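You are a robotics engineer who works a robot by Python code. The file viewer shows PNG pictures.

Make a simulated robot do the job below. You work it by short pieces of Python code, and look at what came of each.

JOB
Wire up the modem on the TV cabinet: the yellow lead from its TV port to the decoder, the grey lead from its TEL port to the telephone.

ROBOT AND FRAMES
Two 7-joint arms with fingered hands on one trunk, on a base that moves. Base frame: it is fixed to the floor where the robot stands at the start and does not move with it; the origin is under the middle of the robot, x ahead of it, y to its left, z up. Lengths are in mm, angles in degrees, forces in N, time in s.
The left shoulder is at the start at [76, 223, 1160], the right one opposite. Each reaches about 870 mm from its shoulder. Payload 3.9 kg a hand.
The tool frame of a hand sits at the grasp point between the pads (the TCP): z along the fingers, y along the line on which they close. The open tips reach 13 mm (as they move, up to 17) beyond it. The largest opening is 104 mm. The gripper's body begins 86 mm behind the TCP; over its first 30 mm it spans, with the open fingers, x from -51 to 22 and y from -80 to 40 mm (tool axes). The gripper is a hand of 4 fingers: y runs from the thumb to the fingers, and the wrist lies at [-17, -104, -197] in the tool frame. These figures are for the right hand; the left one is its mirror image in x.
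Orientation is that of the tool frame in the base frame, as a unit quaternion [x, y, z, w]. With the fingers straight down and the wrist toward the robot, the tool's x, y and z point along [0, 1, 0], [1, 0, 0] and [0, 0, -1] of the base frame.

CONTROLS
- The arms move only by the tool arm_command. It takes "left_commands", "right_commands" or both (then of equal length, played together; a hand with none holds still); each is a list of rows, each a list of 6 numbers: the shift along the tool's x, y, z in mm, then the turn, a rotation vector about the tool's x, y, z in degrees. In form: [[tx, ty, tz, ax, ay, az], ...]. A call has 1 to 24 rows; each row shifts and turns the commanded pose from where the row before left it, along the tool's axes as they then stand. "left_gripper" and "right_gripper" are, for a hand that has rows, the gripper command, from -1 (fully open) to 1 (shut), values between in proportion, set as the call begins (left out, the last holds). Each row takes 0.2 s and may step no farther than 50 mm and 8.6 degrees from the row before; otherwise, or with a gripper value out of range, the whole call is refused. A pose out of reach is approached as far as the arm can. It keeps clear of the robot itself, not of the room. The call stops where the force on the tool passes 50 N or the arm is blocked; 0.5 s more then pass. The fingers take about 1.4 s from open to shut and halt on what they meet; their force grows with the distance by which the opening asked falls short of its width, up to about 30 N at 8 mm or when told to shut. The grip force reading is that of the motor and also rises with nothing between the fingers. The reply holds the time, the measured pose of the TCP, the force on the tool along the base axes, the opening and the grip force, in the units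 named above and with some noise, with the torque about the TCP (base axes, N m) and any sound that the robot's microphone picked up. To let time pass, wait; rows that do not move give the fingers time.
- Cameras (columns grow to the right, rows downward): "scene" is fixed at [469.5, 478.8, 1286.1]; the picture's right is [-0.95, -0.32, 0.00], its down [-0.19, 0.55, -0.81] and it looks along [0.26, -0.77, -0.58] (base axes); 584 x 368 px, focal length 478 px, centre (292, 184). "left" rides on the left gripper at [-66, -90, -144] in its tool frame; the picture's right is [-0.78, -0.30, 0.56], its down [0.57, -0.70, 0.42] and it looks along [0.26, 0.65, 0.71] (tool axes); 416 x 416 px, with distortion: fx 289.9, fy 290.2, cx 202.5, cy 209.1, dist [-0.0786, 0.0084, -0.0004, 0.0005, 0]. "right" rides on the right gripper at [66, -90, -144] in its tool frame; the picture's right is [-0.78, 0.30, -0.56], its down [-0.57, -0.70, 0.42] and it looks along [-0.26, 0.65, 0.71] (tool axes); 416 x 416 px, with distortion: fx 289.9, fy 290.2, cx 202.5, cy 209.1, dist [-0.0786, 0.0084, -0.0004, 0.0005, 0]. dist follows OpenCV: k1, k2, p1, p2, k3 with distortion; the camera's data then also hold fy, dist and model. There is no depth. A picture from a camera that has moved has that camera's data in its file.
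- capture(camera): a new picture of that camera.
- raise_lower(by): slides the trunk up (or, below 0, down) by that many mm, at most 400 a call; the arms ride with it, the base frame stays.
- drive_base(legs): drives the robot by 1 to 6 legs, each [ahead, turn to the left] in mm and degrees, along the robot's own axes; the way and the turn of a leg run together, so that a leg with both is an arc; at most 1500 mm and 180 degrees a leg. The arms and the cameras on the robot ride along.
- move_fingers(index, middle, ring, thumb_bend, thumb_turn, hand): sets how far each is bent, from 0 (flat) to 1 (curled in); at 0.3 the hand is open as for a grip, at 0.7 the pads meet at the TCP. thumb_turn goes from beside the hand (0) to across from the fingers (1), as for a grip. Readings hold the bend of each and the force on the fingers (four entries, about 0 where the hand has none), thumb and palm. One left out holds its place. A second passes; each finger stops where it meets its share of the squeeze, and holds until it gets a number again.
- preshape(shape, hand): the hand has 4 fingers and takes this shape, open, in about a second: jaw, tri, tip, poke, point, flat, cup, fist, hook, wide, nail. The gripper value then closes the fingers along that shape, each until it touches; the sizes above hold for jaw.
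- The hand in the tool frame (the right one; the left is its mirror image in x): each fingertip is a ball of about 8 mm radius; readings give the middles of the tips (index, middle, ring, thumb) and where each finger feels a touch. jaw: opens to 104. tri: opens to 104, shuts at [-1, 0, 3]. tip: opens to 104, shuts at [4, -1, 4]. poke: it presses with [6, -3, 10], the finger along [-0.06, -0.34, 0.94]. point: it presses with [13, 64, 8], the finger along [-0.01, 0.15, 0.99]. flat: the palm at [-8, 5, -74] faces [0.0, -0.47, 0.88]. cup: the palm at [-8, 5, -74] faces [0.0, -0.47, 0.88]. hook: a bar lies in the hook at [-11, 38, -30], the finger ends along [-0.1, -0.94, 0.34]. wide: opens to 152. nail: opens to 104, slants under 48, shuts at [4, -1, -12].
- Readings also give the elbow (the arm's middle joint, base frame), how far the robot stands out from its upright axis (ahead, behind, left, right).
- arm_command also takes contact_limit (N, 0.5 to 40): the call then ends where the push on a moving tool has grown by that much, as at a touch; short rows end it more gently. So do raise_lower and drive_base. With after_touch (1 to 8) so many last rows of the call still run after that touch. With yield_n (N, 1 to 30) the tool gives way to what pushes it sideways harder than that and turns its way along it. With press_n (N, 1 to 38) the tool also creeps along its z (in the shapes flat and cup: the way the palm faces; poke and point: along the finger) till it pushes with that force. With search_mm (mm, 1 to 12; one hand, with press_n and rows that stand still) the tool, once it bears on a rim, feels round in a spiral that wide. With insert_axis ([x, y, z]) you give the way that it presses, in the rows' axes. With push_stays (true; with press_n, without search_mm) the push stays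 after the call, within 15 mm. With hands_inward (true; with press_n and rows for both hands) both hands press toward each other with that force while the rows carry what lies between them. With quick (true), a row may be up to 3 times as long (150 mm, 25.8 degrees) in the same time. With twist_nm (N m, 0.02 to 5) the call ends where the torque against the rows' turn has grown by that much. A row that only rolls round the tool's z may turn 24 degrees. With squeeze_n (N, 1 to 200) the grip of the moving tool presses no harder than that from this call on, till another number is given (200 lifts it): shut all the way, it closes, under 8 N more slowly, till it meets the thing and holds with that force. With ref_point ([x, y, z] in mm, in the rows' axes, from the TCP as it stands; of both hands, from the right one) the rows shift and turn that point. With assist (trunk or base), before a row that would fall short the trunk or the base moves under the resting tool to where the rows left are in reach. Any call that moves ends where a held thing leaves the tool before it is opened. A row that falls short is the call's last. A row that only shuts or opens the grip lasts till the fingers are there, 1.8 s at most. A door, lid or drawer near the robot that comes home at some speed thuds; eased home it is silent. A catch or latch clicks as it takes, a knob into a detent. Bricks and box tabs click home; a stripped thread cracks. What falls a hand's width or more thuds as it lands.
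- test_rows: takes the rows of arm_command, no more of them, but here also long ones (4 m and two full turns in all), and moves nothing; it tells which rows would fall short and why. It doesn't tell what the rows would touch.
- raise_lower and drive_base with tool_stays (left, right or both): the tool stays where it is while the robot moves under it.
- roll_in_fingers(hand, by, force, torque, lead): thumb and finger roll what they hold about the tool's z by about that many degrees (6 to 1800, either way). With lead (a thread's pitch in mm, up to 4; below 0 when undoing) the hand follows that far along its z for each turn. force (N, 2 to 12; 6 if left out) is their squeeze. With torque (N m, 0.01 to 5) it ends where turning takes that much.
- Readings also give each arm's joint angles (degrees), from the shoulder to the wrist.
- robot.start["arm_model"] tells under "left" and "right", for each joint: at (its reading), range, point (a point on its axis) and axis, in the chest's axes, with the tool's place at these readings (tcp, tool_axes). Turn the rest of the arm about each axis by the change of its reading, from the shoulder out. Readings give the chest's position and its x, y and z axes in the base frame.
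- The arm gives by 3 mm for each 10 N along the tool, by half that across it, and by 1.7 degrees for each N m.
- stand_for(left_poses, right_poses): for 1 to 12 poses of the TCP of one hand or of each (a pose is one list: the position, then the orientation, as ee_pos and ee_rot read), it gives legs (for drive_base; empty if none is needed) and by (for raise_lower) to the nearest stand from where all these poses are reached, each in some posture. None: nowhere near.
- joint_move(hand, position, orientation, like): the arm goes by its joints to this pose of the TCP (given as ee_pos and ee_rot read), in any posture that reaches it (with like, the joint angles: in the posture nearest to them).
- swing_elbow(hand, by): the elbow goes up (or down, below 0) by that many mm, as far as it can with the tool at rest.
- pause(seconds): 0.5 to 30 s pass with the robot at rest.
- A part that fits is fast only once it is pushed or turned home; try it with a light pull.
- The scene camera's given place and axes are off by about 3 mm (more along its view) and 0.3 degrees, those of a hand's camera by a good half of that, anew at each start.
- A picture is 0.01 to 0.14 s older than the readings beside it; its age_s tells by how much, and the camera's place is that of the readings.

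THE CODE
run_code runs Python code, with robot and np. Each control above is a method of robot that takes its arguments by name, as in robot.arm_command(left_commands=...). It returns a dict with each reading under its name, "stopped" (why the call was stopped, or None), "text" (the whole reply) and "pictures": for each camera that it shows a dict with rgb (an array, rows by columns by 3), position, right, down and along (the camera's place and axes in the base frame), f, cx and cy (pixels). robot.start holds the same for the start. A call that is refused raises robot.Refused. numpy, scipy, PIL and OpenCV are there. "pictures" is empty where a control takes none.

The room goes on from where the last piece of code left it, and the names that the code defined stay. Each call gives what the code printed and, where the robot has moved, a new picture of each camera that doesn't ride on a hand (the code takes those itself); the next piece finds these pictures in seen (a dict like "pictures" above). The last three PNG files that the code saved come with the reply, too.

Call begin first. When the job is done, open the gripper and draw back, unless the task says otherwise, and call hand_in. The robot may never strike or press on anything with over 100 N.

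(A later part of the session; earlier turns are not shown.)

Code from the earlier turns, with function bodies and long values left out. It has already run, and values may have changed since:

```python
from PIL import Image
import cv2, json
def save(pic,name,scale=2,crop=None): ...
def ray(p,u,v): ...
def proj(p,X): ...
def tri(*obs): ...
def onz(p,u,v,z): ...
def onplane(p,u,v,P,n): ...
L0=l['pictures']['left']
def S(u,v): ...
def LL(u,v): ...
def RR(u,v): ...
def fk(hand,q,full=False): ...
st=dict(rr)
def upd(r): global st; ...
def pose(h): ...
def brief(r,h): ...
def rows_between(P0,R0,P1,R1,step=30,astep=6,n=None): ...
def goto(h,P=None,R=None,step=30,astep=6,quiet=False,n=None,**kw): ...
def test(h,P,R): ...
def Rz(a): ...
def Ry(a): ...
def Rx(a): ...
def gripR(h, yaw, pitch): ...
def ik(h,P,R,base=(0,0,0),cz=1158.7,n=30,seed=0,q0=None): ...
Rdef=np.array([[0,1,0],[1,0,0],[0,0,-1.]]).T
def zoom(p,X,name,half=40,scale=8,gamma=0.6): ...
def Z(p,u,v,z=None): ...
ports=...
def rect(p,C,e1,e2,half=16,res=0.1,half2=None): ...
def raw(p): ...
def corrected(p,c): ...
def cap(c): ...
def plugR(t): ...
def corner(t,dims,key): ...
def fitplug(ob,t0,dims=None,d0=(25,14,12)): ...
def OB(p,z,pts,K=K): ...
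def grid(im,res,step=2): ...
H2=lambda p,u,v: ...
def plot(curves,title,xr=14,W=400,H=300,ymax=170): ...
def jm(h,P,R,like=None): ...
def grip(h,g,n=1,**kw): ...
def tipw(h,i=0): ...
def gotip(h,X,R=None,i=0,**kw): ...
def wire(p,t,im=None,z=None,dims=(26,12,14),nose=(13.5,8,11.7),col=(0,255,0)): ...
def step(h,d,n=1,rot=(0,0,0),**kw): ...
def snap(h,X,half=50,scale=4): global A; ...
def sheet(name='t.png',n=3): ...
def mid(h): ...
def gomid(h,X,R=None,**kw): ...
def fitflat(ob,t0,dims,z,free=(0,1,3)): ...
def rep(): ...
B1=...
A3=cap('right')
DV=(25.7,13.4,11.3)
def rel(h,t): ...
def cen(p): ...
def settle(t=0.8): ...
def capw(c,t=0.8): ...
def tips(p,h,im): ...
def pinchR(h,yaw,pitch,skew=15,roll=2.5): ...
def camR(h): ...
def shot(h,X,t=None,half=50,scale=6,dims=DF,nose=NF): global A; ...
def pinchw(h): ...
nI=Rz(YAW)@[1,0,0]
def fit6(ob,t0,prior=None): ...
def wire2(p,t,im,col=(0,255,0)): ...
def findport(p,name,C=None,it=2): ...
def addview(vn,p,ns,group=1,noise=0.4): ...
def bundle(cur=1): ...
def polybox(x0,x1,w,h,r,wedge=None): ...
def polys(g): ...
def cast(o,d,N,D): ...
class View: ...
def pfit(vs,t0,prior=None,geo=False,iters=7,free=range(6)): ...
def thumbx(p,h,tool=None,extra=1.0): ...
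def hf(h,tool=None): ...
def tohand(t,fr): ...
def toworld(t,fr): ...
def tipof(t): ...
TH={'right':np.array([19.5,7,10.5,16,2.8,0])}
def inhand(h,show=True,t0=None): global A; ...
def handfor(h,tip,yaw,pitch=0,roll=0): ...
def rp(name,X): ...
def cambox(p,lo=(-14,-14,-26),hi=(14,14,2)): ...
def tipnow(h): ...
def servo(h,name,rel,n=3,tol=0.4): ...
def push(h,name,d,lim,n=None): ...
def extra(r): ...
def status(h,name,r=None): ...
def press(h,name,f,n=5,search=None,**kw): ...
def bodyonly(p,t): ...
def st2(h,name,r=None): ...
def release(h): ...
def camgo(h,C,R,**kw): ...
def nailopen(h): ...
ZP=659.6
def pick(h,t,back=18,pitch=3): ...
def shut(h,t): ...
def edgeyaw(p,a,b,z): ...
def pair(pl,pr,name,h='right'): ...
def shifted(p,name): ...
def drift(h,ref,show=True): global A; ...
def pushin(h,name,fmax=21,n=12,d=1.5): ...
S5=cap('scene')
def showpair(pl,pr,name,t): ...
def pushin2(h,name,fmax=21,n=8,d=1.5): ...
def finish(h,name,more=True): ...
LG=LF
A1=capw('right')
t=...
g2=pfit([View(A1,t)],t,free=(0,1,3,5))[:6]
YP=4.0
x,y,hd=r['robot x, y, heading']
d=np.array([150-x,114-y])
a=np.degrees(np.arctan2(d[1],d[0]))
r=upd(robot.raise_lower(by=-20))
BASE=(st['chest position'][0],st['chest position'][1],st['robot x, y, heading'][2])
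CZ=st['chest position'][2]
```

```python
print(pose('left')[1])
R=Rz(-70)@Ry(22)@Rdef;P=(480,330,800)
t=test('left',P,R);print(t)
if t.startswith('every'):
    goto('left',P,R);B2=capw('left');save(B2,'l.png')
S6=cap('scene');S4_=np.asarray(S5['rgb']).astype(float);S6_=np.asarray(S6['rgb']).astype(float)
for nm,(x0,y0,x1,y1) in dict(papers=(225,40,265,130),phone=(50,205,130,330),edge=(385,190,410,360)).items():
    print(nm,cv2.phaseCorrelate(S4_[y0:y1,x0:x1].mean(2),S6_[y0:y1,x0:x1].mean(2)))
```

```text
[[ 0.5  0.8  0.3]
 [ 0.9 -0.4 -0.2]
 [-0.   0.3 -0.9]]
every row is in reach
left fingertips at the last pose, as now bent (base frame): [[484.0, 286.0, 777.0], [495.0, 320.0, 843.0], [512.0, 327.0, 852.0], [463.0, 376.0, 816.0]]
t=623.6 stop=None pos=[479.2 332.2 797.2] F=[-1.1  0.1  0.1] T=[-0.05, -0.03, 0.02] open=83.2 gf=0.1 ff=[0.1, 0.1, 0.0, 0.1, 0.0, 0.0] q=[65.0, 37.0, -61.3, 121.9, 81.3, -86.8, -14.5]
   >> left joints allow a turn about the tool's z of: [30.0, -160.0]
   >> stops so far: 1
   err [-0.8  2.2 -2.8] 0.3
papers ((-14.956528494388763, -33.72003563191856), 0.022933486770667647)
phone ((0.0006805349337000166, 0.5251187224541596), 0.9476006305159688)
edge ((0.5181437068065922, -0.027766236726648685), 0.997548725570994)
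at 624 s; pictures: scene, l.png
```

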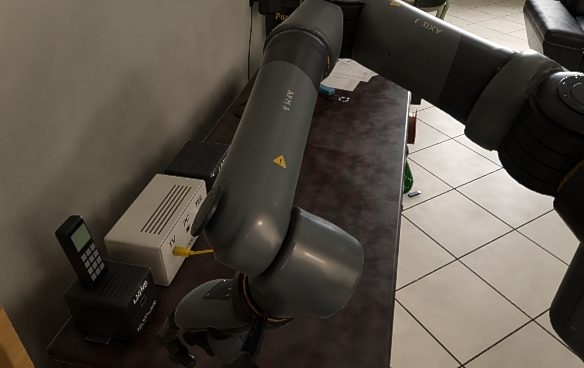

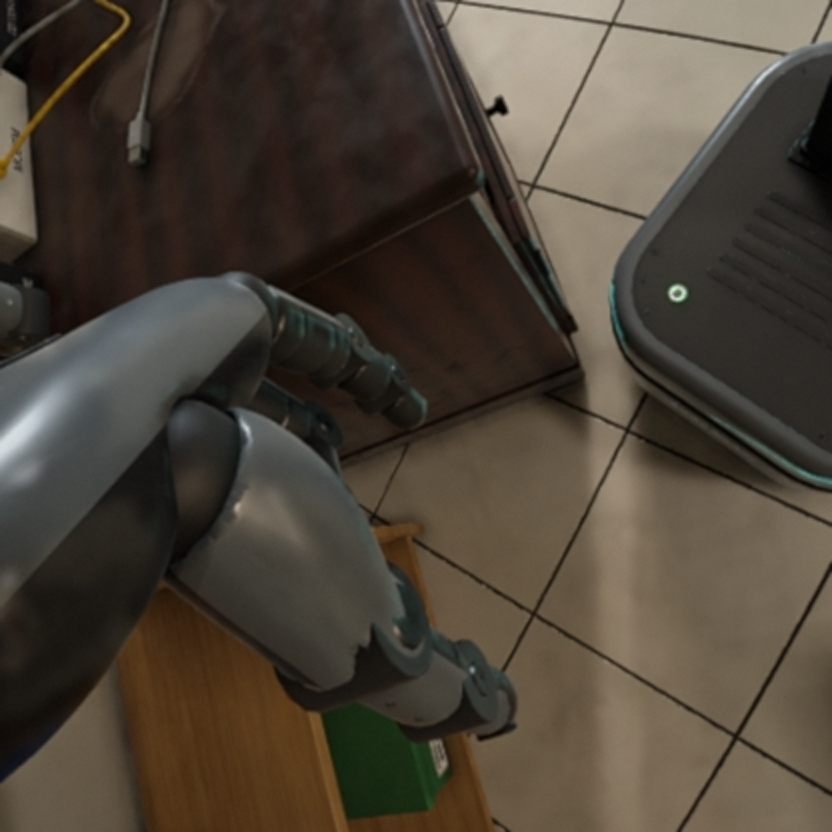

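```python
goto('left',(600,360,810),Rz(-58)@Ry(-15)@Rdef,quiet=True)
X=g2[:3]+Rz(g2[3])@[-19,0,0];Rk=pinchR('right',g2[3],3,14,1)
grip('right',0.6,2);grip('right',0.5,3);settle(.5)
print(test('right',X+[0,0,80],Rk))
gomid('right',X+[0,0,110],Rk,step=20)
print(test('right',X+[0,0,-10],Rk))
gomid('right',X+[0,0,28],Rk,step=8,contact_limit=3)
A=capw('right');g2=pfit([View(A,g2,thumbx(A,'right',extra=3))],g2,free=(0,1,3),iters=10)[:6];print(rel('right',g2));save(A,'r.png')
```

```text
every row is in reach
right fingertips at the last pose, as now bent (base frame): [[736.0, -38.0, 751.0], [706.0, -49.0, 784.0], [695.0, -66.0, 791.0], [694.0, -30.0, 752.0]]
t=631.9 stop=None pos=[715.1 -42.5 757.6] F=[ 0.4 -0.2  0.1] T=[0.02, 0.01, -0.04] open=25.4 gf=0.0 ff=[0.1, 0.0, 0.0, 0.1, 0.0, 0.0] q=[72.3, 128.6, -98.6, 131.5, -127.7, 56.3, -80.7]
   >> right joints allow a turn about the tool's z of: [340.0, -40.0]
   >> stops so far: 1
   err [ 0.3 -0.4  0.3] 0.2
every row is in reach
right fingertips at the last pose, as now bent (base frame): [[736.0, -39.0, 660.0], [706.0, -50.0, 694.0], [695.0, -66.0, 701.0], [694.0, -31.0, 662.0]]
t=635.6 stop=None pos=[714.  -41.1 674.4] F=[ 0.2 -0.5 -0.1] T=[-0.02, -0.01, -0.02] open=25.4 gf=0.1 ff=[0.1, 0.1, 0.0, 0.0, 0.0, 0.0] q=[65.7, 114.3, -104.1, 126.2, -142.0, 53.7, -63.1]
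   >> right joints allow a turn about the tool's z of: [280.0, -50.0]
   >> stops so far: 1
   err [-0.8  1.  -0.9] 0.1
fit [718.4 -19.8 659.6  81.2   0.    0.7] sd [0.  0.  0.2] it 2 rms 3.1
[array([-18.9, -19.9,  27.2]), array([-17.1,  23. ,  27.5])]
at 636 s; pictures: scene, fit.png, r.png
```

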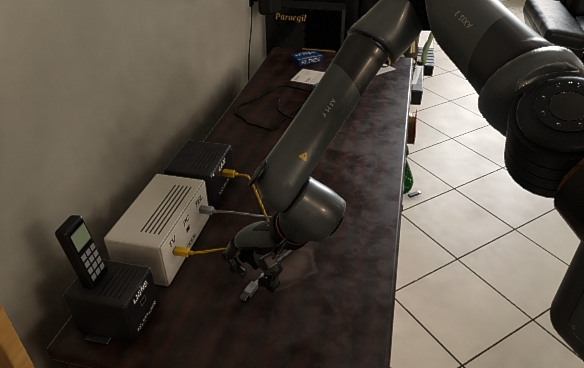

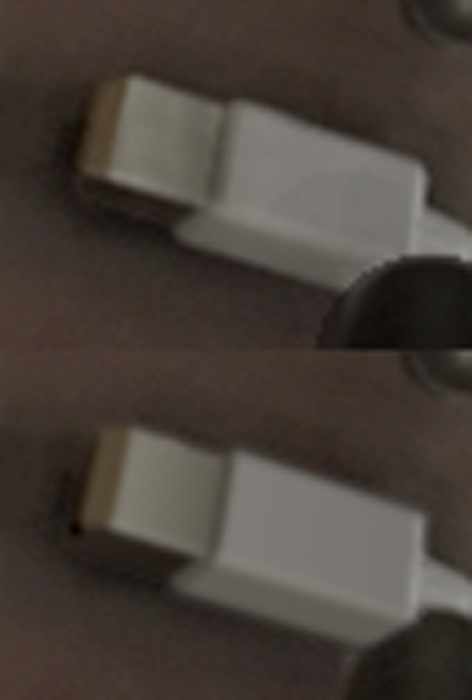

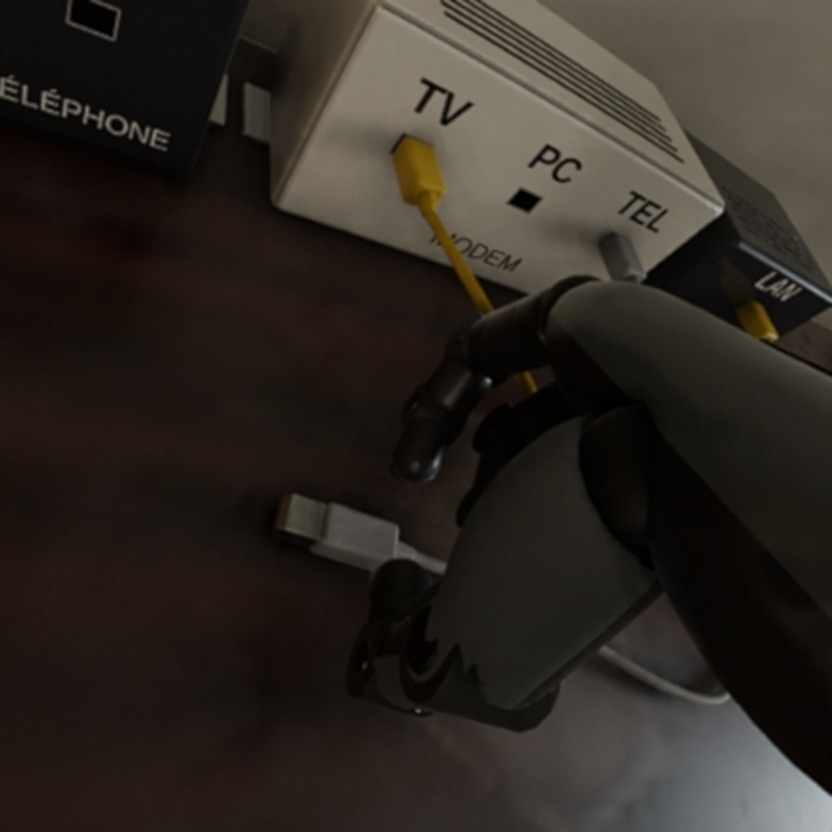

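```python
def extra(r):
    known=('clock','left_','right_','trunk travel','robot x','stands out','chest ','right joints','left joints','stops so far')
    return [ln for ln in r['text'].split('\n') if not ln.startswith(known)]
pick('right',g2,back=19)
T=[];shot('right',g2[:3]-Rz(g2[3])@[8,0,0],g2)
shut('right',g2)
grip('right',1,4,squeeze_n=22)
shot('right',pinchw('right')+Rz(g2[3])@[10,0,0]);sheet(n=2)
TH['right']=np.array([22,8,8.5,19,3,3.]);w=inhand('right')
```

```text
[array([-19.3, -21.6,   8.2]), array([-17.9,  21.3,   8.5])]
down [array([-19.2, -23.7,   4.2]), array([-17.8,  20.1,   3.9])] [1.2, 0.1, 0.1, 0.1, 1.8, 0.0] [-1.2, 0.6, 3.0]
shut [array([-18.3, -14.7,   4.4]), array([-18.7,  15.2,   3.4])] [1.3, 0.0, 0.1, 0.0, 1.6, 0.0] 15.4 []
lift [12.1, 0.0, 0.0, 0.0, 12.6, 0.0] 8.2 [[5.3, 3.3, -9.9], None, None, [0.9, -8.7, -12.7]] []
fit [21.6  9.1  8.6 18.8  3.5 10.6] sd [0.1 0.1 0.2 0.2 0.3 0.5] it 6 rms 3.1
hand tip [34.2 13.3  7.8] world [716.3 -19.8 689.4  86.1   0.9   9.4] tip [717.2  -6.5 689.2]
at 649 s; pictures: scene, t.png, fit.png
```

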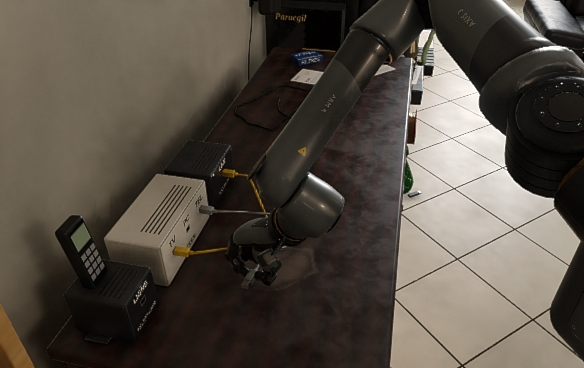

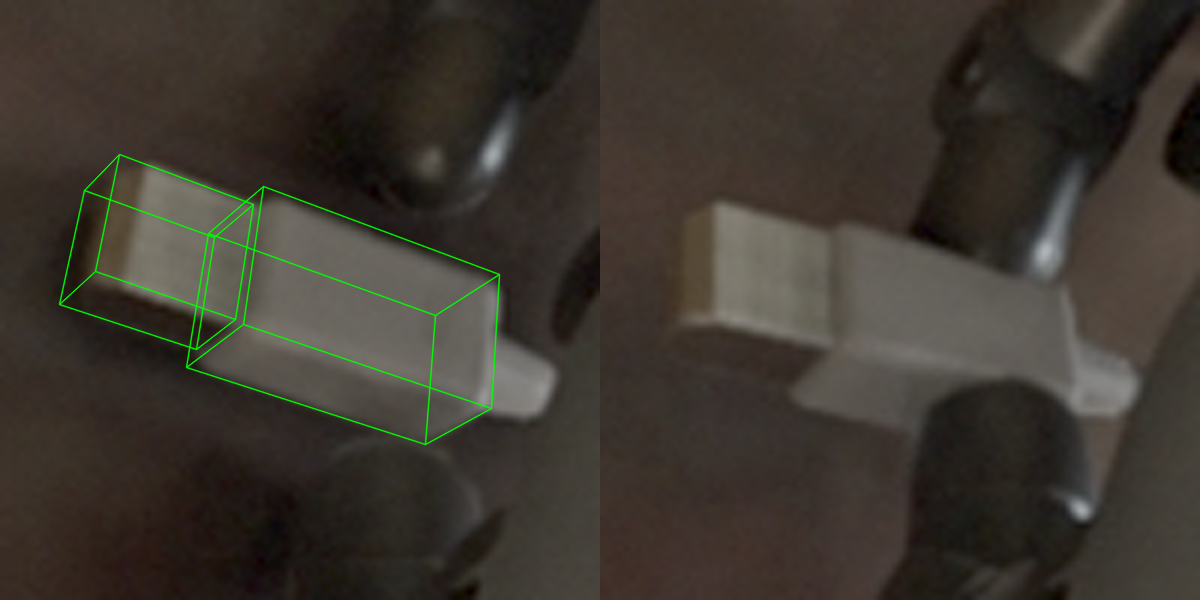

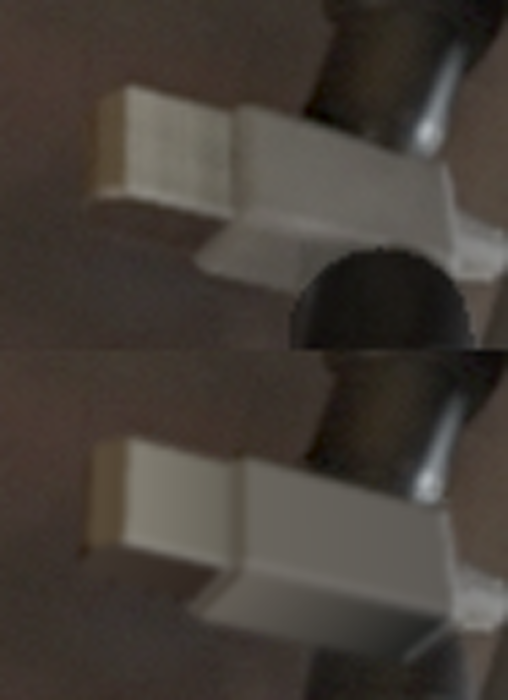

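```python
YAW=4.0;nI=Rz(YAW)@[1,0,0];tI=Rz(YAW)@[0,1,0]
gomid('right',pinchw('right')+[0,15,35],step=8,quiet=True)
P,R=handfor('right',ports['LIGNE']-nI*45+[0,0,3],YAW+45);print(test('right',P,R));goto('right',P,R,step=8,astep=3)
RL3=Rz(-60)@Ry(-32)@Rdef;PL=(722,250,750)
print(test('left',PL,RL3))
goto('left',PL,RL3,step=15)
settle(1.2);LD=cap('left');RE=cap('right');save(LD,'l.png');save(RE,'r.png')
```

```text
every row is in reach
right fingertips at the last pose, as now bent (base frame): [[791.0, 46.0, 711.0], [761.0, 50.0, 752.0], [743.0, 42.0, 756.0], [773.0, 62.0, 709.0]]
t=653.6 stop=None pos=[782.8  49.2 698.4] F=[-0.6  0.1  0. ] T=[-0.04, 0.0, 0.02] open=6.6 gf=21.8 ff=[20.5, 0.1, 0.1, 0.0, 20.5, 0.0] q=[70.4, 83.0, -94.4, 103.0, -125.4, 90.5, -36.8]
   >> right joints allow a turn about the tool's z of: [240.0, -100.0]
   >> stops so far: 1
   err [ 0.1  1.5 -0.6] 0.4
every row is in reach
left fingertips at the last pose, as now bent (base frame): [[734.0, 207.0, 773.0], [718.0, 278.0, 788.0], [731.0, 294.0, 792.0], [702.0, 285.0, 721.0]]
t=656.6 stop=None pos=[722.1 249.7 749.3] F=[ 0.  -0.5 -0.1] T=[-0.02, -0.03, -0.01] open=83.2 gf=0.1 ff=[0.0, 0.0, 0.1, 0.0, 0.0, 0.1] q=[55.1, 3.7, -42.9, 62.9, 98.2, -54.2, -62.6]
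   >> left joints allow a turn about the tool's z of: [20.0, -100.0]
   >> stops so far: 1
   err [ 0.1 -0.3 -0.7] 0.4
at 658 s; pictures: scene, l.png, r.png
```

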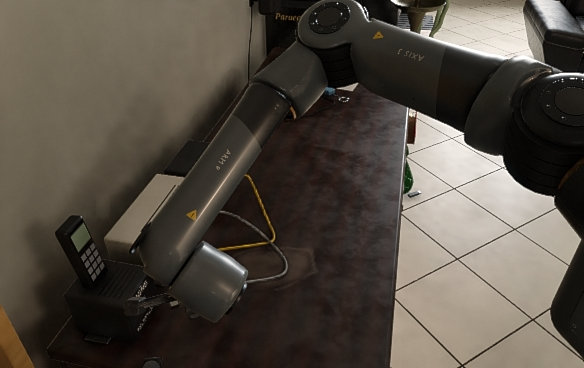

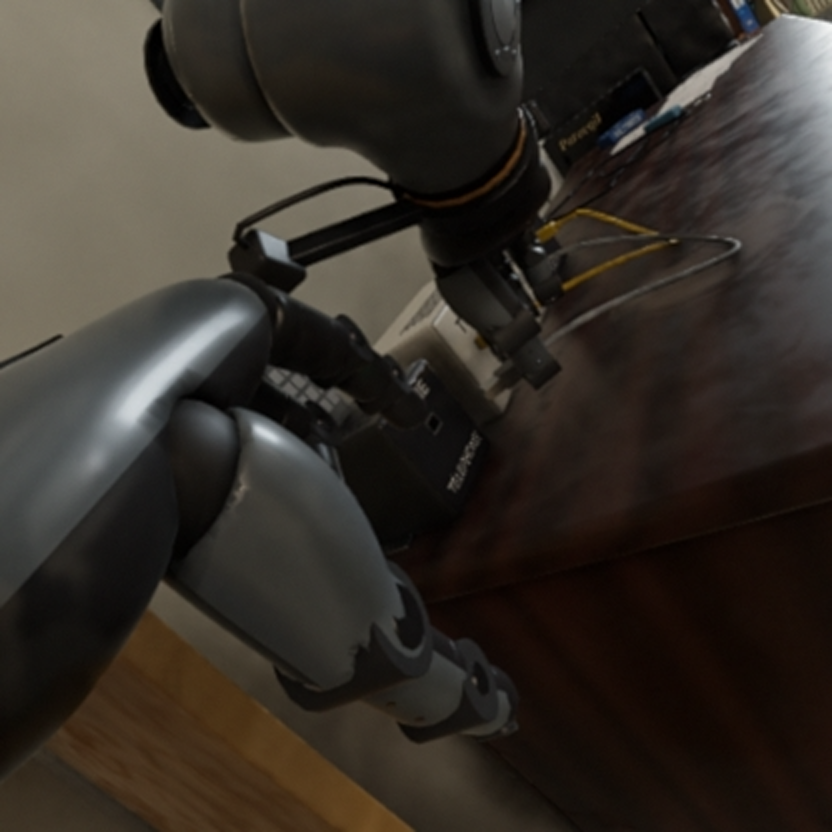

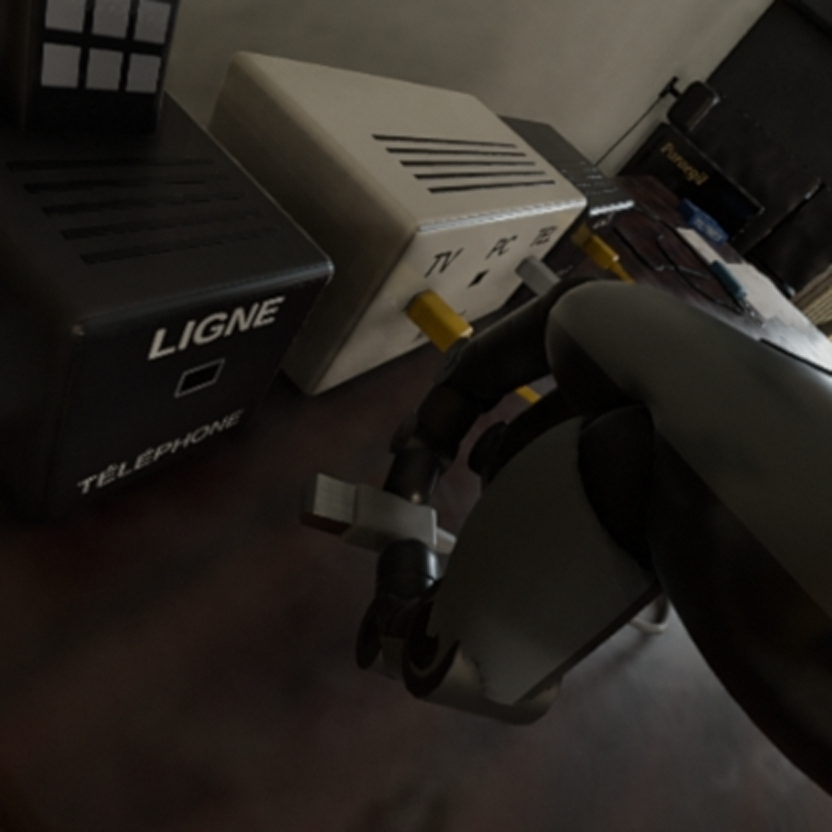

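```python
goto('left',(738,250,765),Rz(-57)@Ry(-29)@Rdef,step=10,grip=-1,quiet=True)
settle(1.5);LD=cap('left');RE=cap('right')
_=zoom(LD,ports['LIGNE']-nI*35,'z1.png',40,11,gamma=.5)
th,t=pair(LD,RE,'LIGNE');showpair(LD,RE,'LIGNE',t)
print('phone yaw',edgeyaw(RE,(80,325),(328,268),736),edgeyaw(RE,(150,359),(281,322),717),edgeyaw(RE,(82,262),(280,231),737))
```

```text
z1.png origin 216 157 scale 11
port px [234.4 205.9] [234.5 204.7] [ 1.7 -0.8 11.4  8.1  1.7] 2.1 | [100.6 188.4] [ 99.5 188.3] [-0.9 -0.4 11.5  8.2  1. ] 3.3
port by pair [-1.6  1.6  2.1] [0.6, 1.6]
fit [794.5  67.9 707.   45.3  -0.3  -1.7] sd [0.1 0.2 0.2 0.3 0.3 0.6] it 6 rms 3.8
one view [-44.9   0.1   1.5]
fit [794.7  67.6 706.6  44.8  -0.3  -3.7] sd [0.1 0.2 0.2 0.3 0.4 0.5] it 9 rms 3.7
two views [-44.7  -0.3   1.2] hand shift [-0.3 -0.4  0.1] in hand [21.3  9.   7.4 14.5  3.9  7. ] [34.1 12.3  6.5]
phone yaw 5.35114961351014 4.135840274985979 5.9663155774257755
at 661 s; pictures: scene, z1.png, fit.png, t.png
```

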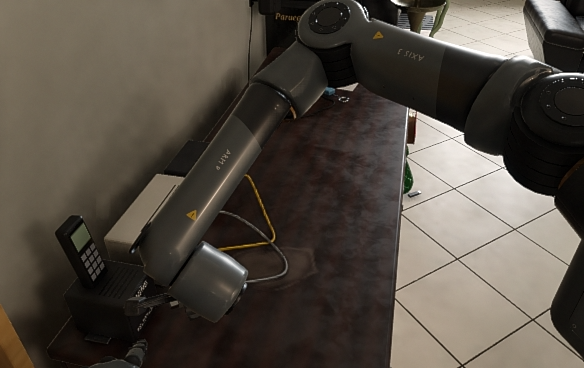

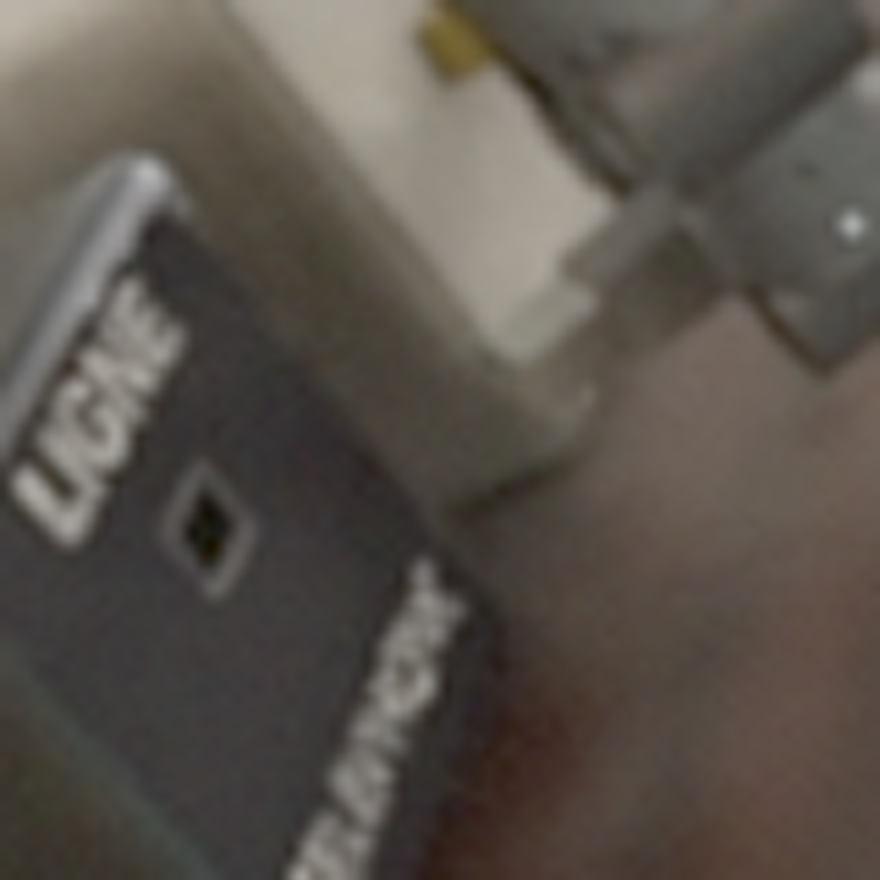

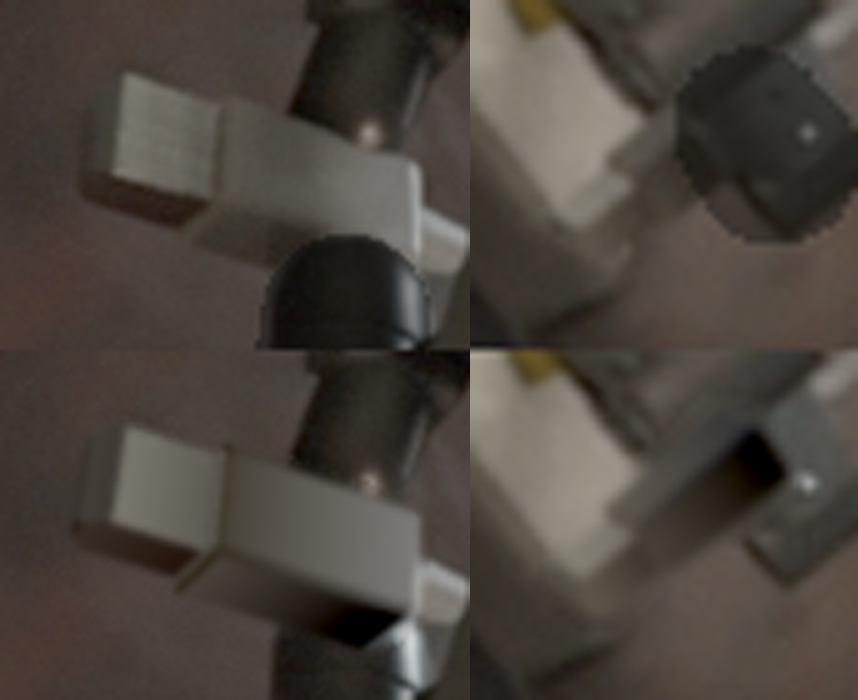

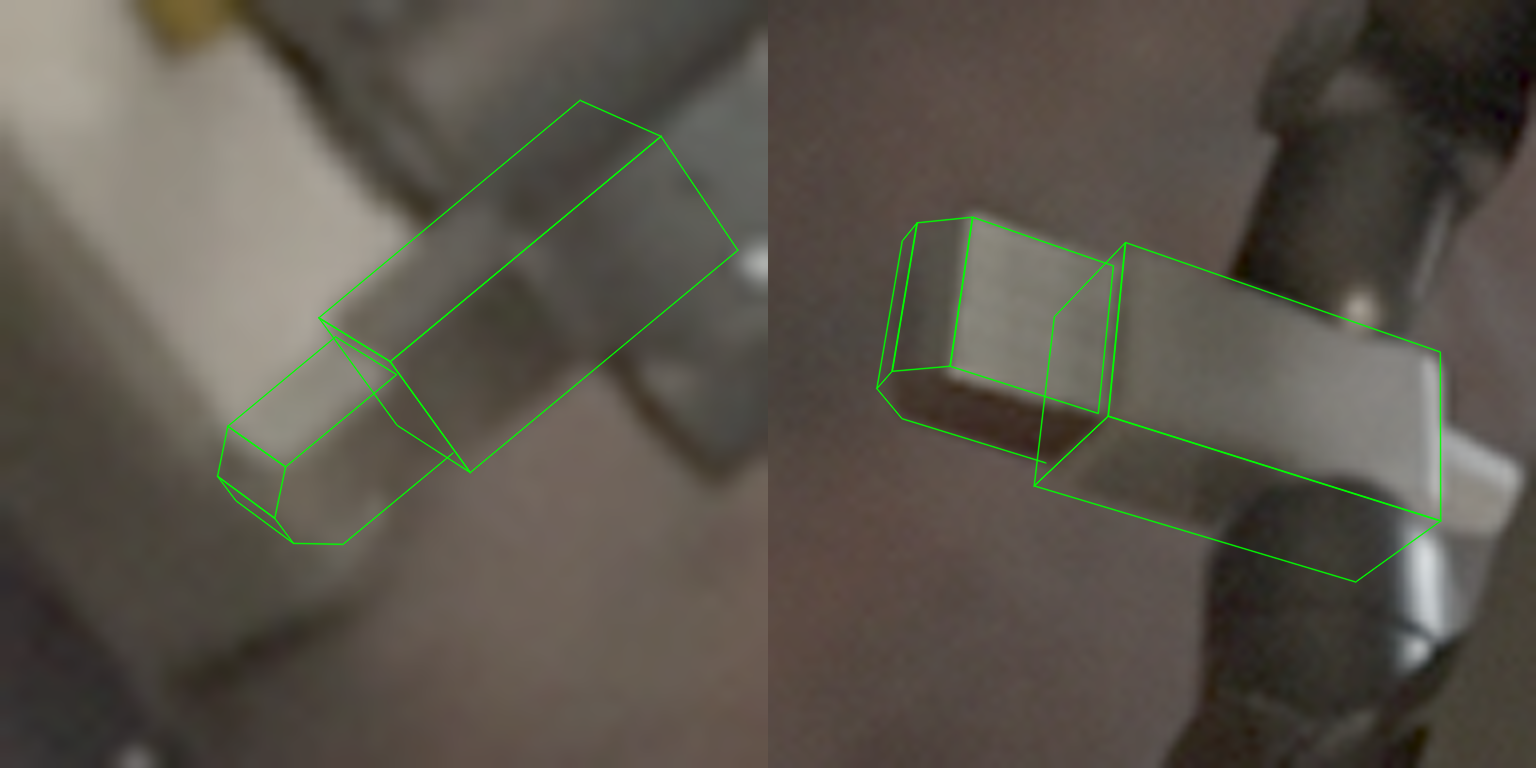

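```python
print(th, TH, YAW, nI, tI, ports)
print(pose('right'), pose('left'))
```

```text
[21.3  9.   7.4 14.5  3.9  7. ] {'right': array([21.6,  9.1,  8.6, 18.8,  3.5, 10.6])} 4.0 [1.  0.1 0. ] [-0.1  1.   0. ] {'TV': array([858.9, -33.9, 706.1]), 'PC': array([864.6, -93.3, 706.3]), 'TEL': array([ 870.3, -153.7,  707.1]), 'LAN': array([ 883.3, -282.4,  706.8]), 'LIGNE': array([848.7,  80.4, 705.5])}
(array([782.7,  48.8, 698.2]), array([[ 0.8,  0.5,  0.2],
       [ 0.5, -0.9, -0.1],
       [ 0.1,  0.2, -1. ]])) (array([736.6, 250.2, 764.7]), array([[ 0.8,  0.5,  0.3],
       [ 0.5, -0.7, -0.4],
       [-0. ,  0.5, -0.9]]))
at 661 s; pictures: none, as the robot has not moved
```

```python
TH['right']=th.copy(); REF=RE
YAW=5.0; nI=Rz(YAW)@np.array([1.,0,0]); tI=Rz(YAW)@np.array([0,1.,0])
P,R=handfor('right',ports['LIGNE']-nI*28,YAW)
print(P,R, test('right',P,R))
P2,R2=handfor('right',ports['LIGNE']+nI*15,YAW)
print(P2, test('right',P2,R2))
```

```text
[785.7  70.4 697. ] [[ 1.  -0.2  0.1]
 [-0.2 -1.  -0.1]
 [ 0.1  0.1 -1. ]] every row is in reach
right fingertips at the last pose, as now bent (base frame): [[791.0, 63.0, 709.0], [770.0, 81.0, 752.0], [751.0, 87.0, 757.0], [787.0, 87.0, 708.0]]
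[828.6  74.1 697. ] every row is in reach
right fingertips at the last pose, as now bent (base frame): [[833.0, 67.0, 709.0], [813.0, 85.0, 752.0], [794.0, 90.0, 757.0], [829.0, 91.0, 708.0]]
at 663 s; pictures: scene
```

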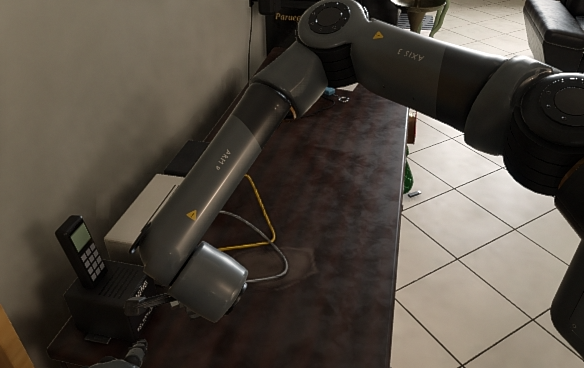

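```python
goto('right',P,R,step=5,astep=3)
drift('right',REF)
status('right','LIGNE')
L1=cap('left')
save(A,'a.png'); save(L1,'l.png')
```

```text
t=668.0 stop=None pos=[784.3  70.  696.3] F=[-0.2 -0.2 -0.4] T=[0.02, -0.02, -0.02] open=7.0 gf=22.2 ff=[20.2, 0.0, 0.0, 0.0, 20.6, 0.0] q=[67.2, 69.9, -87.3, 76.6, -103.5, 103.6, -20.0]
   >> right joints allow a turn about the tool's z of: [200.0, -130.0]
   >> stops so far: 1
   err [-1.4 -0.4 -0.7] 0.4
drift px 0.8 1.6 0.88
tip [-29.2  -0.3  -0.7] F [-0.3  0.8 -0.6] T [0.03, 0.0, 0.0] [20.3, 0.0, 0.0, 0.0, 20.6, 0.0] 7.0 [[3.4, 2.5, -8.4], None, None, [1.5, -9.7, -11.7]]
at 669 s; pictures: scene, z1.png, a.png, l.png
```

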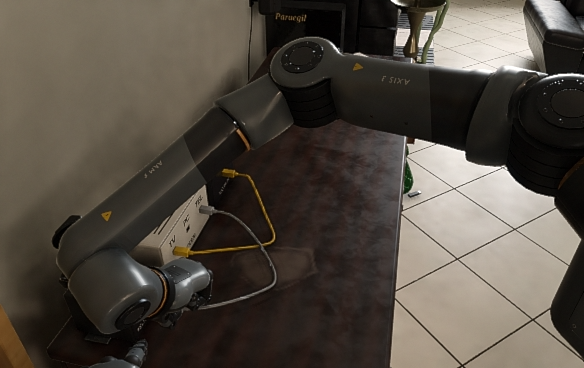

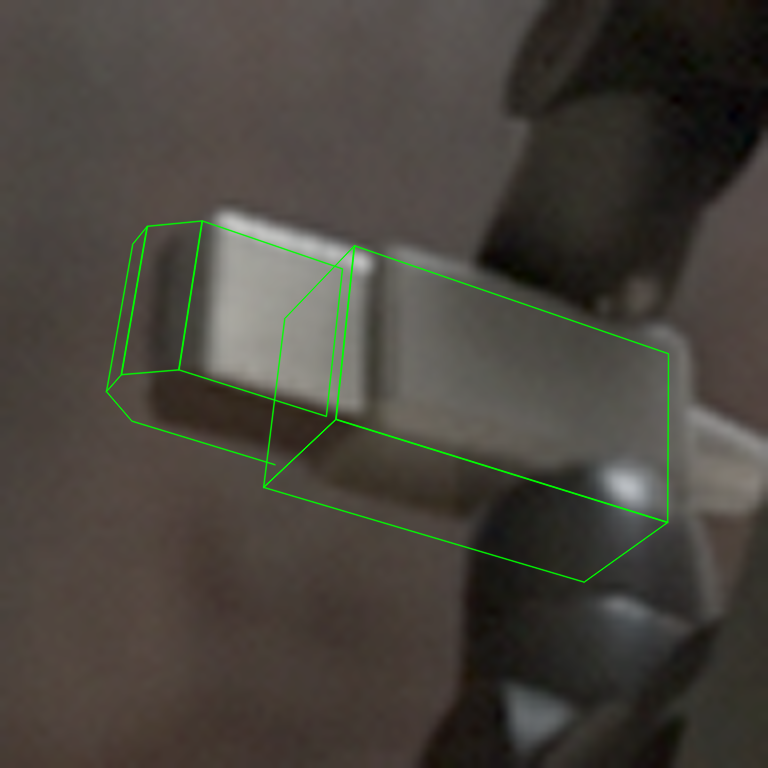

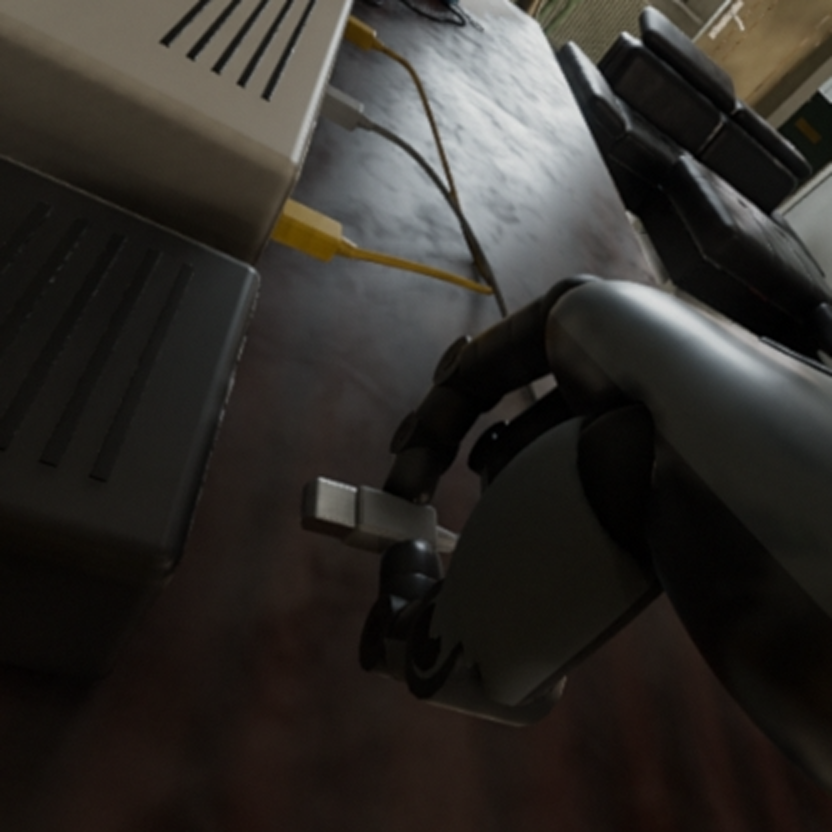

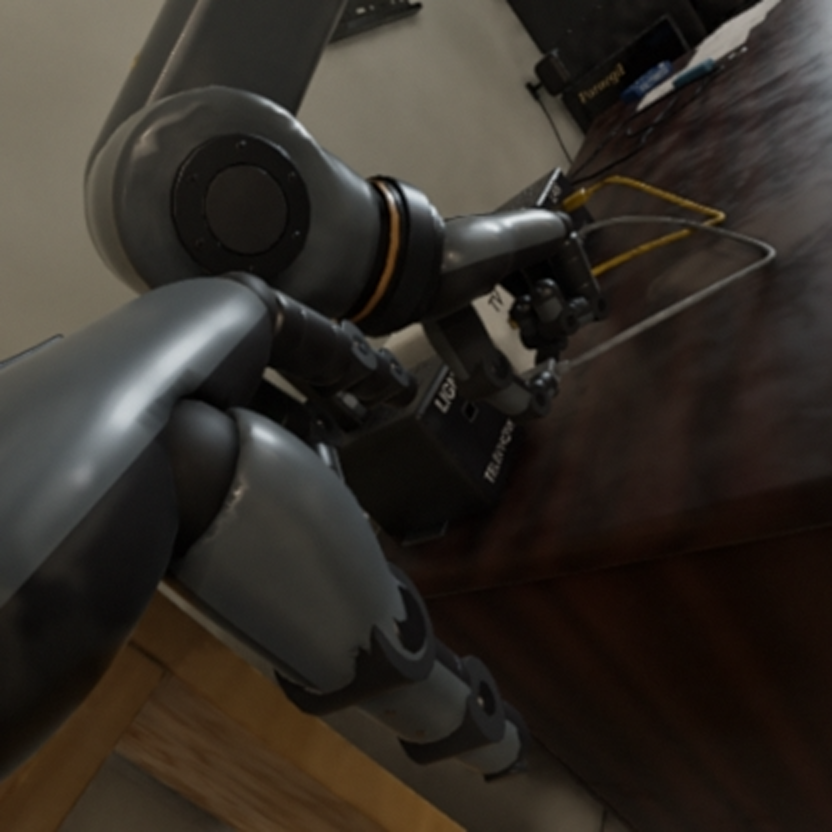

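```python
def ov(p,thh,h='right'):
    t=toworld(thh,hf(h,p['tool']))
    im=zoom(p,t[:3]-plugR(t)@[6,0,0],None,48,8)
    return wire2(p,t,im)
Image.fromarray(np.hstack([ov(RE,th),ov(A,th)])).save('t.png')
t0=toworld(th,hf('right',A['tool']))
t1=pfit([View(A,t0,thumbx(A,'right'))],t0)[:6]
th1=tohand(t1,hf('right',A['tool']));print(th1,tipof(th1),rp('LIGNE',tipof(t1)))
Image.fromarray(ov(A,th1)).save('z1.png')
```

```text
fit [805.7  75.7 705.7   8.4  -4.3  -6.9] sd [0.1 0.1 0.1 0.3 0.3 0.3] it 6 rms 5.0
[20.9  8.1  8.2 17.5 -1.   0.3] [33.5 12.1  8.4] [-30.   -0.1   1.2]
at 669 s; pictures: t.png, fit.png, z1.png
```

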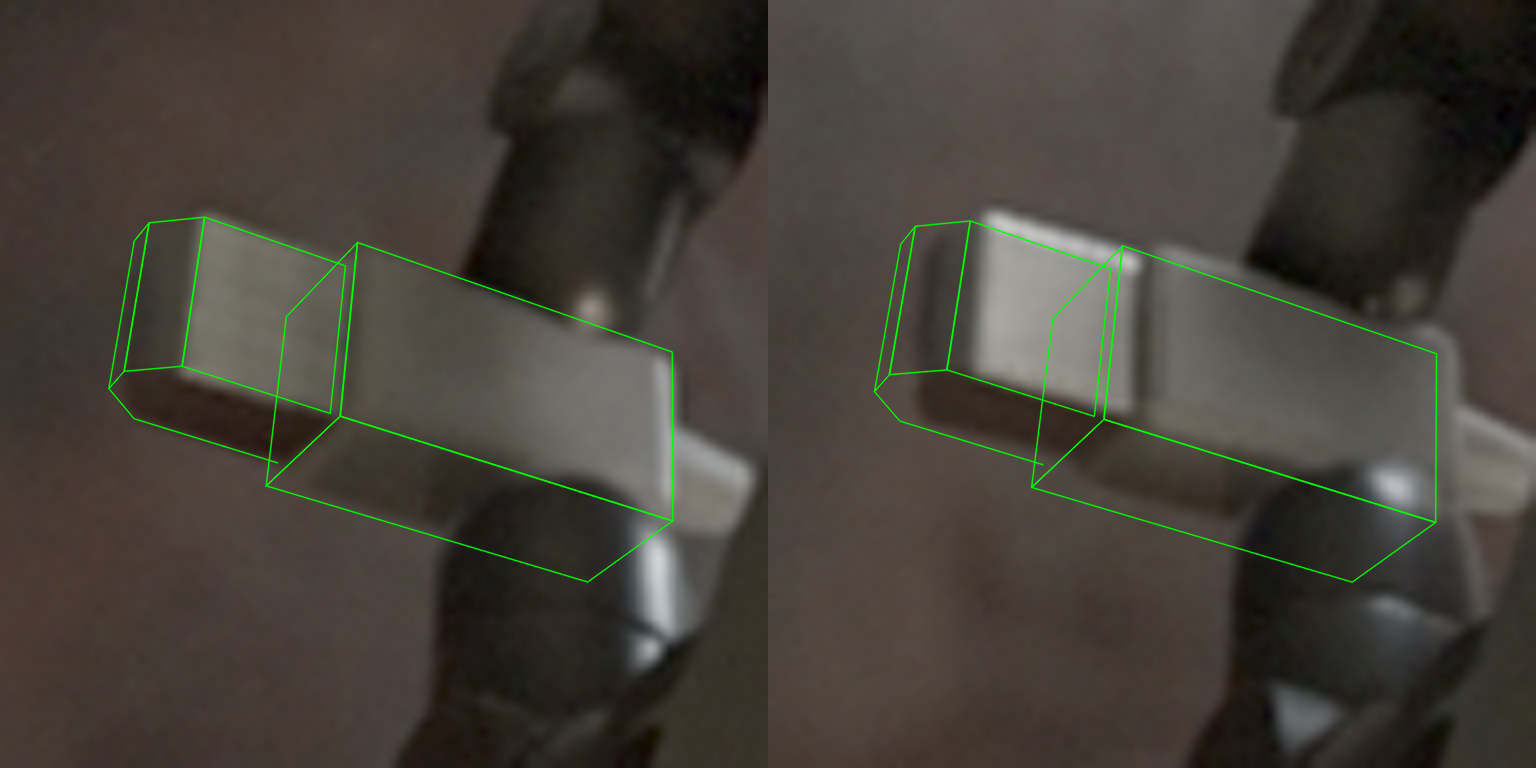

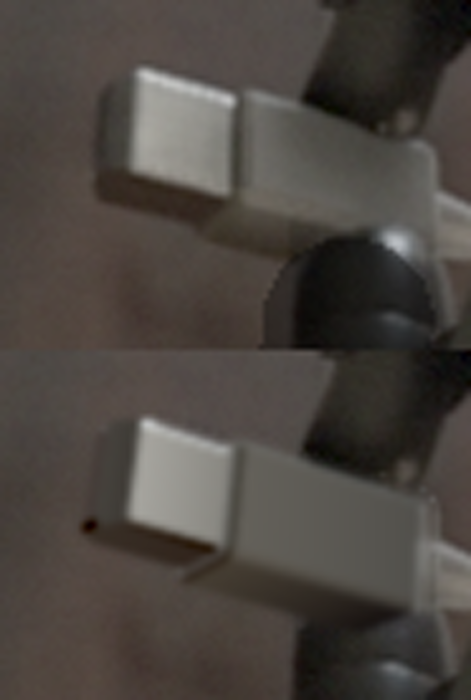

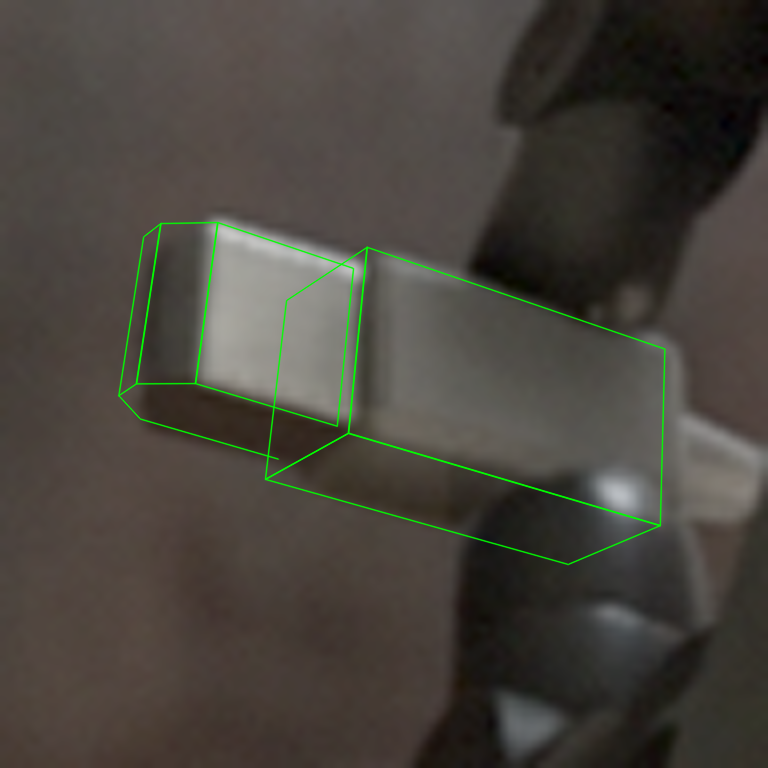

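```python
print({k:v for k,v in st.items() if k.startswith('right') })
t=toworld(th,hf('right',A['tool']))
im=zoom(L1,t[:3]+[15,0,0],None,40,10,gamma=.5);wire2(L1,t,im)
im2=zoom(L1,t[:3]+[15,0,0],None,40,10,gamma=.5)
Image.fromarray(np.hstack([im,im2])).save('t.png')
print(findport(L1,'LIGNE'),proj(L1,ports['LIGNE']))
print([k for k in RE.keys()])
```

```text
{'right_ee_pos': [784.5, 70.1, 696.5], 'right_ee_rot': [0.994, -0.082, 0.042, 0.055], 'right_force': [-0.4, 0.8, -0.6], 'right_torque': [0.03, 0.0, 0.0], 'right_opening': 7.0, 'right_grip_force': 21.9, 'right_shape': 'nail', 'right_bend': [0.75, 1.0, 1.0, 0.5, 1.0], 'right_finger forces': [20.3, 0.0, 0.0, 0.0, 20.6, 0.0], 'right_fingertips': [[7.9, 7.8, -12.8], [-11.1, -2.1, -56.9], [-29.8, -3.5, -63.4], [0.5, -15.2, -13.3]], 'right_joint angles': [67.3, 69.9, -87.3, 76.6, -103.5, 103.5, -20.0], 'right_elbow': [627.9, -68.6, 1040.2], "right joints allow a turn about the tool's z of": [200.0, -130.0], 'right_mean force': [0.41, -0.25, -0.13], 'right_touch': [[3.4, 2.5, -8.4], None, None, [1.5, -9.7, -11.7]]}
(array([234.5, 204.8]), array([ 1.8, -0.7, 11.6,  7.9,  1.6]), np.float64(2.2929201951775413), array([[[11, 10,  9],
        [11, 10,  9],
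        [11, 10,  9],
        ...,
        [19, 15, 11],
        [19, 15, 11],
        [19, 15, 11]],

       [[11, 10,  9],
        [11, 10,  9],
        [11, 10,  9],
        ...,
        [19, 15, 11],
        [19, 15, 11],
        [19, 15, 11]],

       [[11, 10,  9],
        [11, 10,  9],
        [11, 10,  9],
        ...,
        [19, 15, 11],
        [19, 15, 11],
        [19, 15, 11]],

       ...,

       [[11,  9,  9],
        [11,  9,  9],
        [12,  9,  9],
        ...,
        [13, 12, 12],
        [13, 12, 12],
        [13, 12, 12]],

       [[11,  9,  9],
        [11,  9,  9],
        [11,  9,  9],
        ...,
        [13, 12, 12],
        [13, 12, 12],
        [13, 12, 12]],

       [[11,  9,  9],
        [11,  9,  9],
        [11,  9,  9],
        ...,
        [13, 12, 12],
        [13, 12, 12],
        [13, 12, 12]]], shape=(97, 97, 3), dtype=uint8)) [234.4 206. ]
['position', 'right', 'down', 'along', 'f', 'cx', 'cy', 'fy', 'dist', 'model', 'age_s', 'rgb', 'tool', 'name', 'raw', '_z']
at 669 s; pictures: t.png
```

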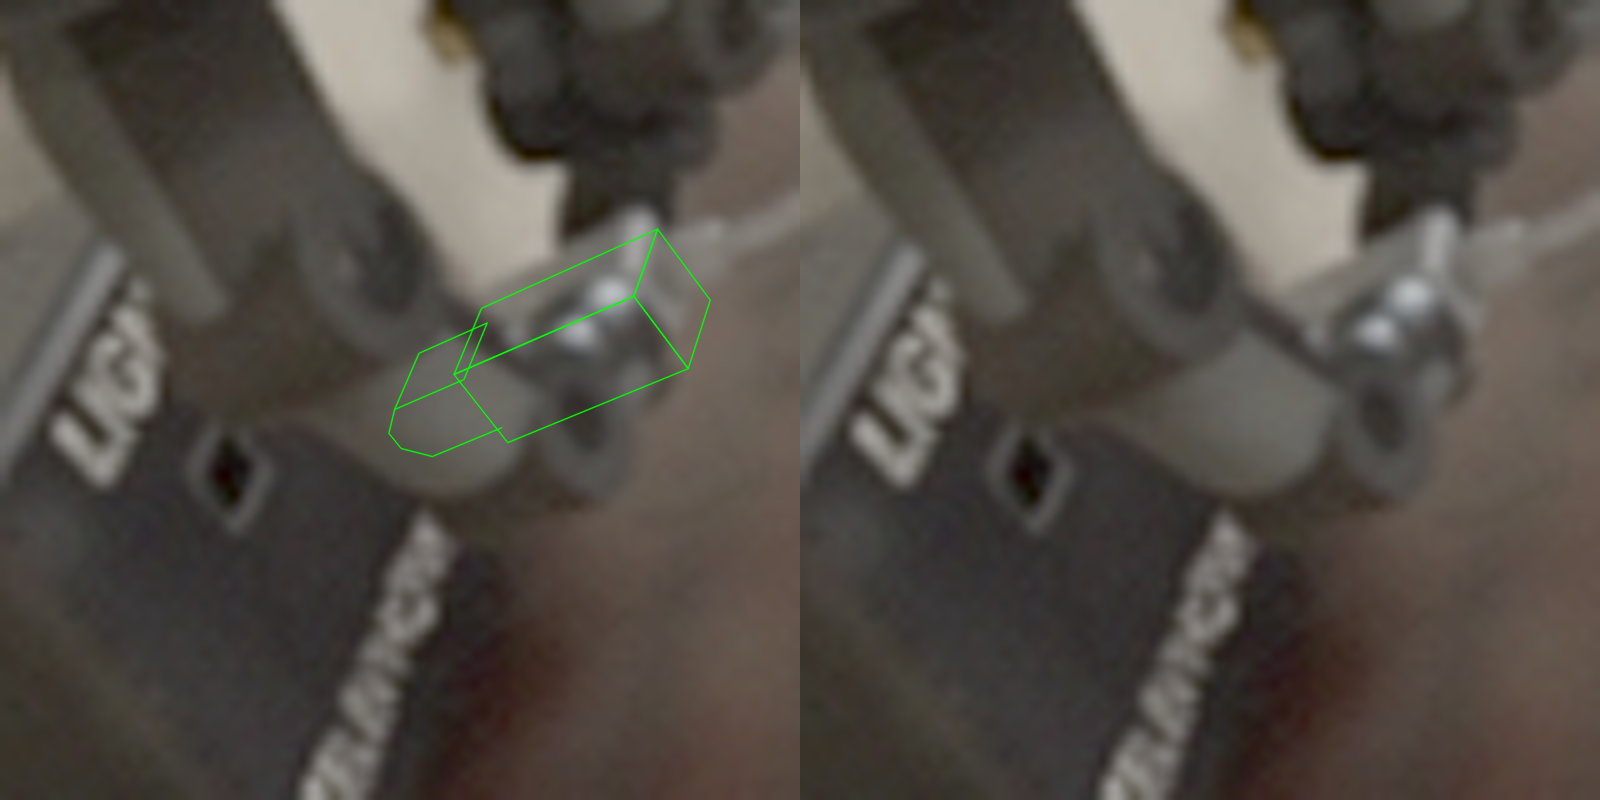

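```python
tc=th.copy(); tip0=tipof(tc); tc[3]+=2.0
tc[:3]+= (tip0+Rz(14.5)@np.array([-1.8,-0.9,0.2]))-tipof(tc)
print(tc,tipof(tc))
TH['right']=tc
Image.fromarray(ov(A,tc)).save('t.png')
REF=A
P,R=handfor('right',ports['LIGNE']-nI*14,YAW)
r=goto('right',P,R,step=4,astep=2,contact_limit=3)
settle()
servo('right','LIGNE',(-7,0.2,0))
drift('right',REF)
status('right','LIGNE')
save(A,'a.png')
```

```text
[19.9  7.2  7.6 16.5  3.9  7. ] [32.6 11.   6.7]
t=673.0 stop=None pos=[802.7  75.4 696.6] F=[-0.3 -0.3 -0.3] T=[0.0, 0.01, -0.02] open=7.0 gf=21.8 ff=[20.4, 0.0, 0.1, 0.0, 20.7, 0.0] q=[67.6, 67.4, -87.0, 70.8, -103.5, 103.7, -21.8]
   >> right joints allow a turn about the tool's z of: [200.0, -140.0]
   >> stops so far: 1
   err [ 1.5  1.6 -0.1] 0.2
at [-6.9  0.9  1.4]
drift px 1.4 0.4 0.85
tip [-6.9  0.9  1.4] F [-1.2  0.5  0.5] T [0.02, -0.02, 0.0] [20.8, 0.0, 0.0, 0.0, 20.6, 0.0] 6.3 [[4.0, 2.7, -7.9], None, None, [1.2, -9.9, -12.3]]
at 680 s; pictures: scene, t.png, z1.png, a.png
```

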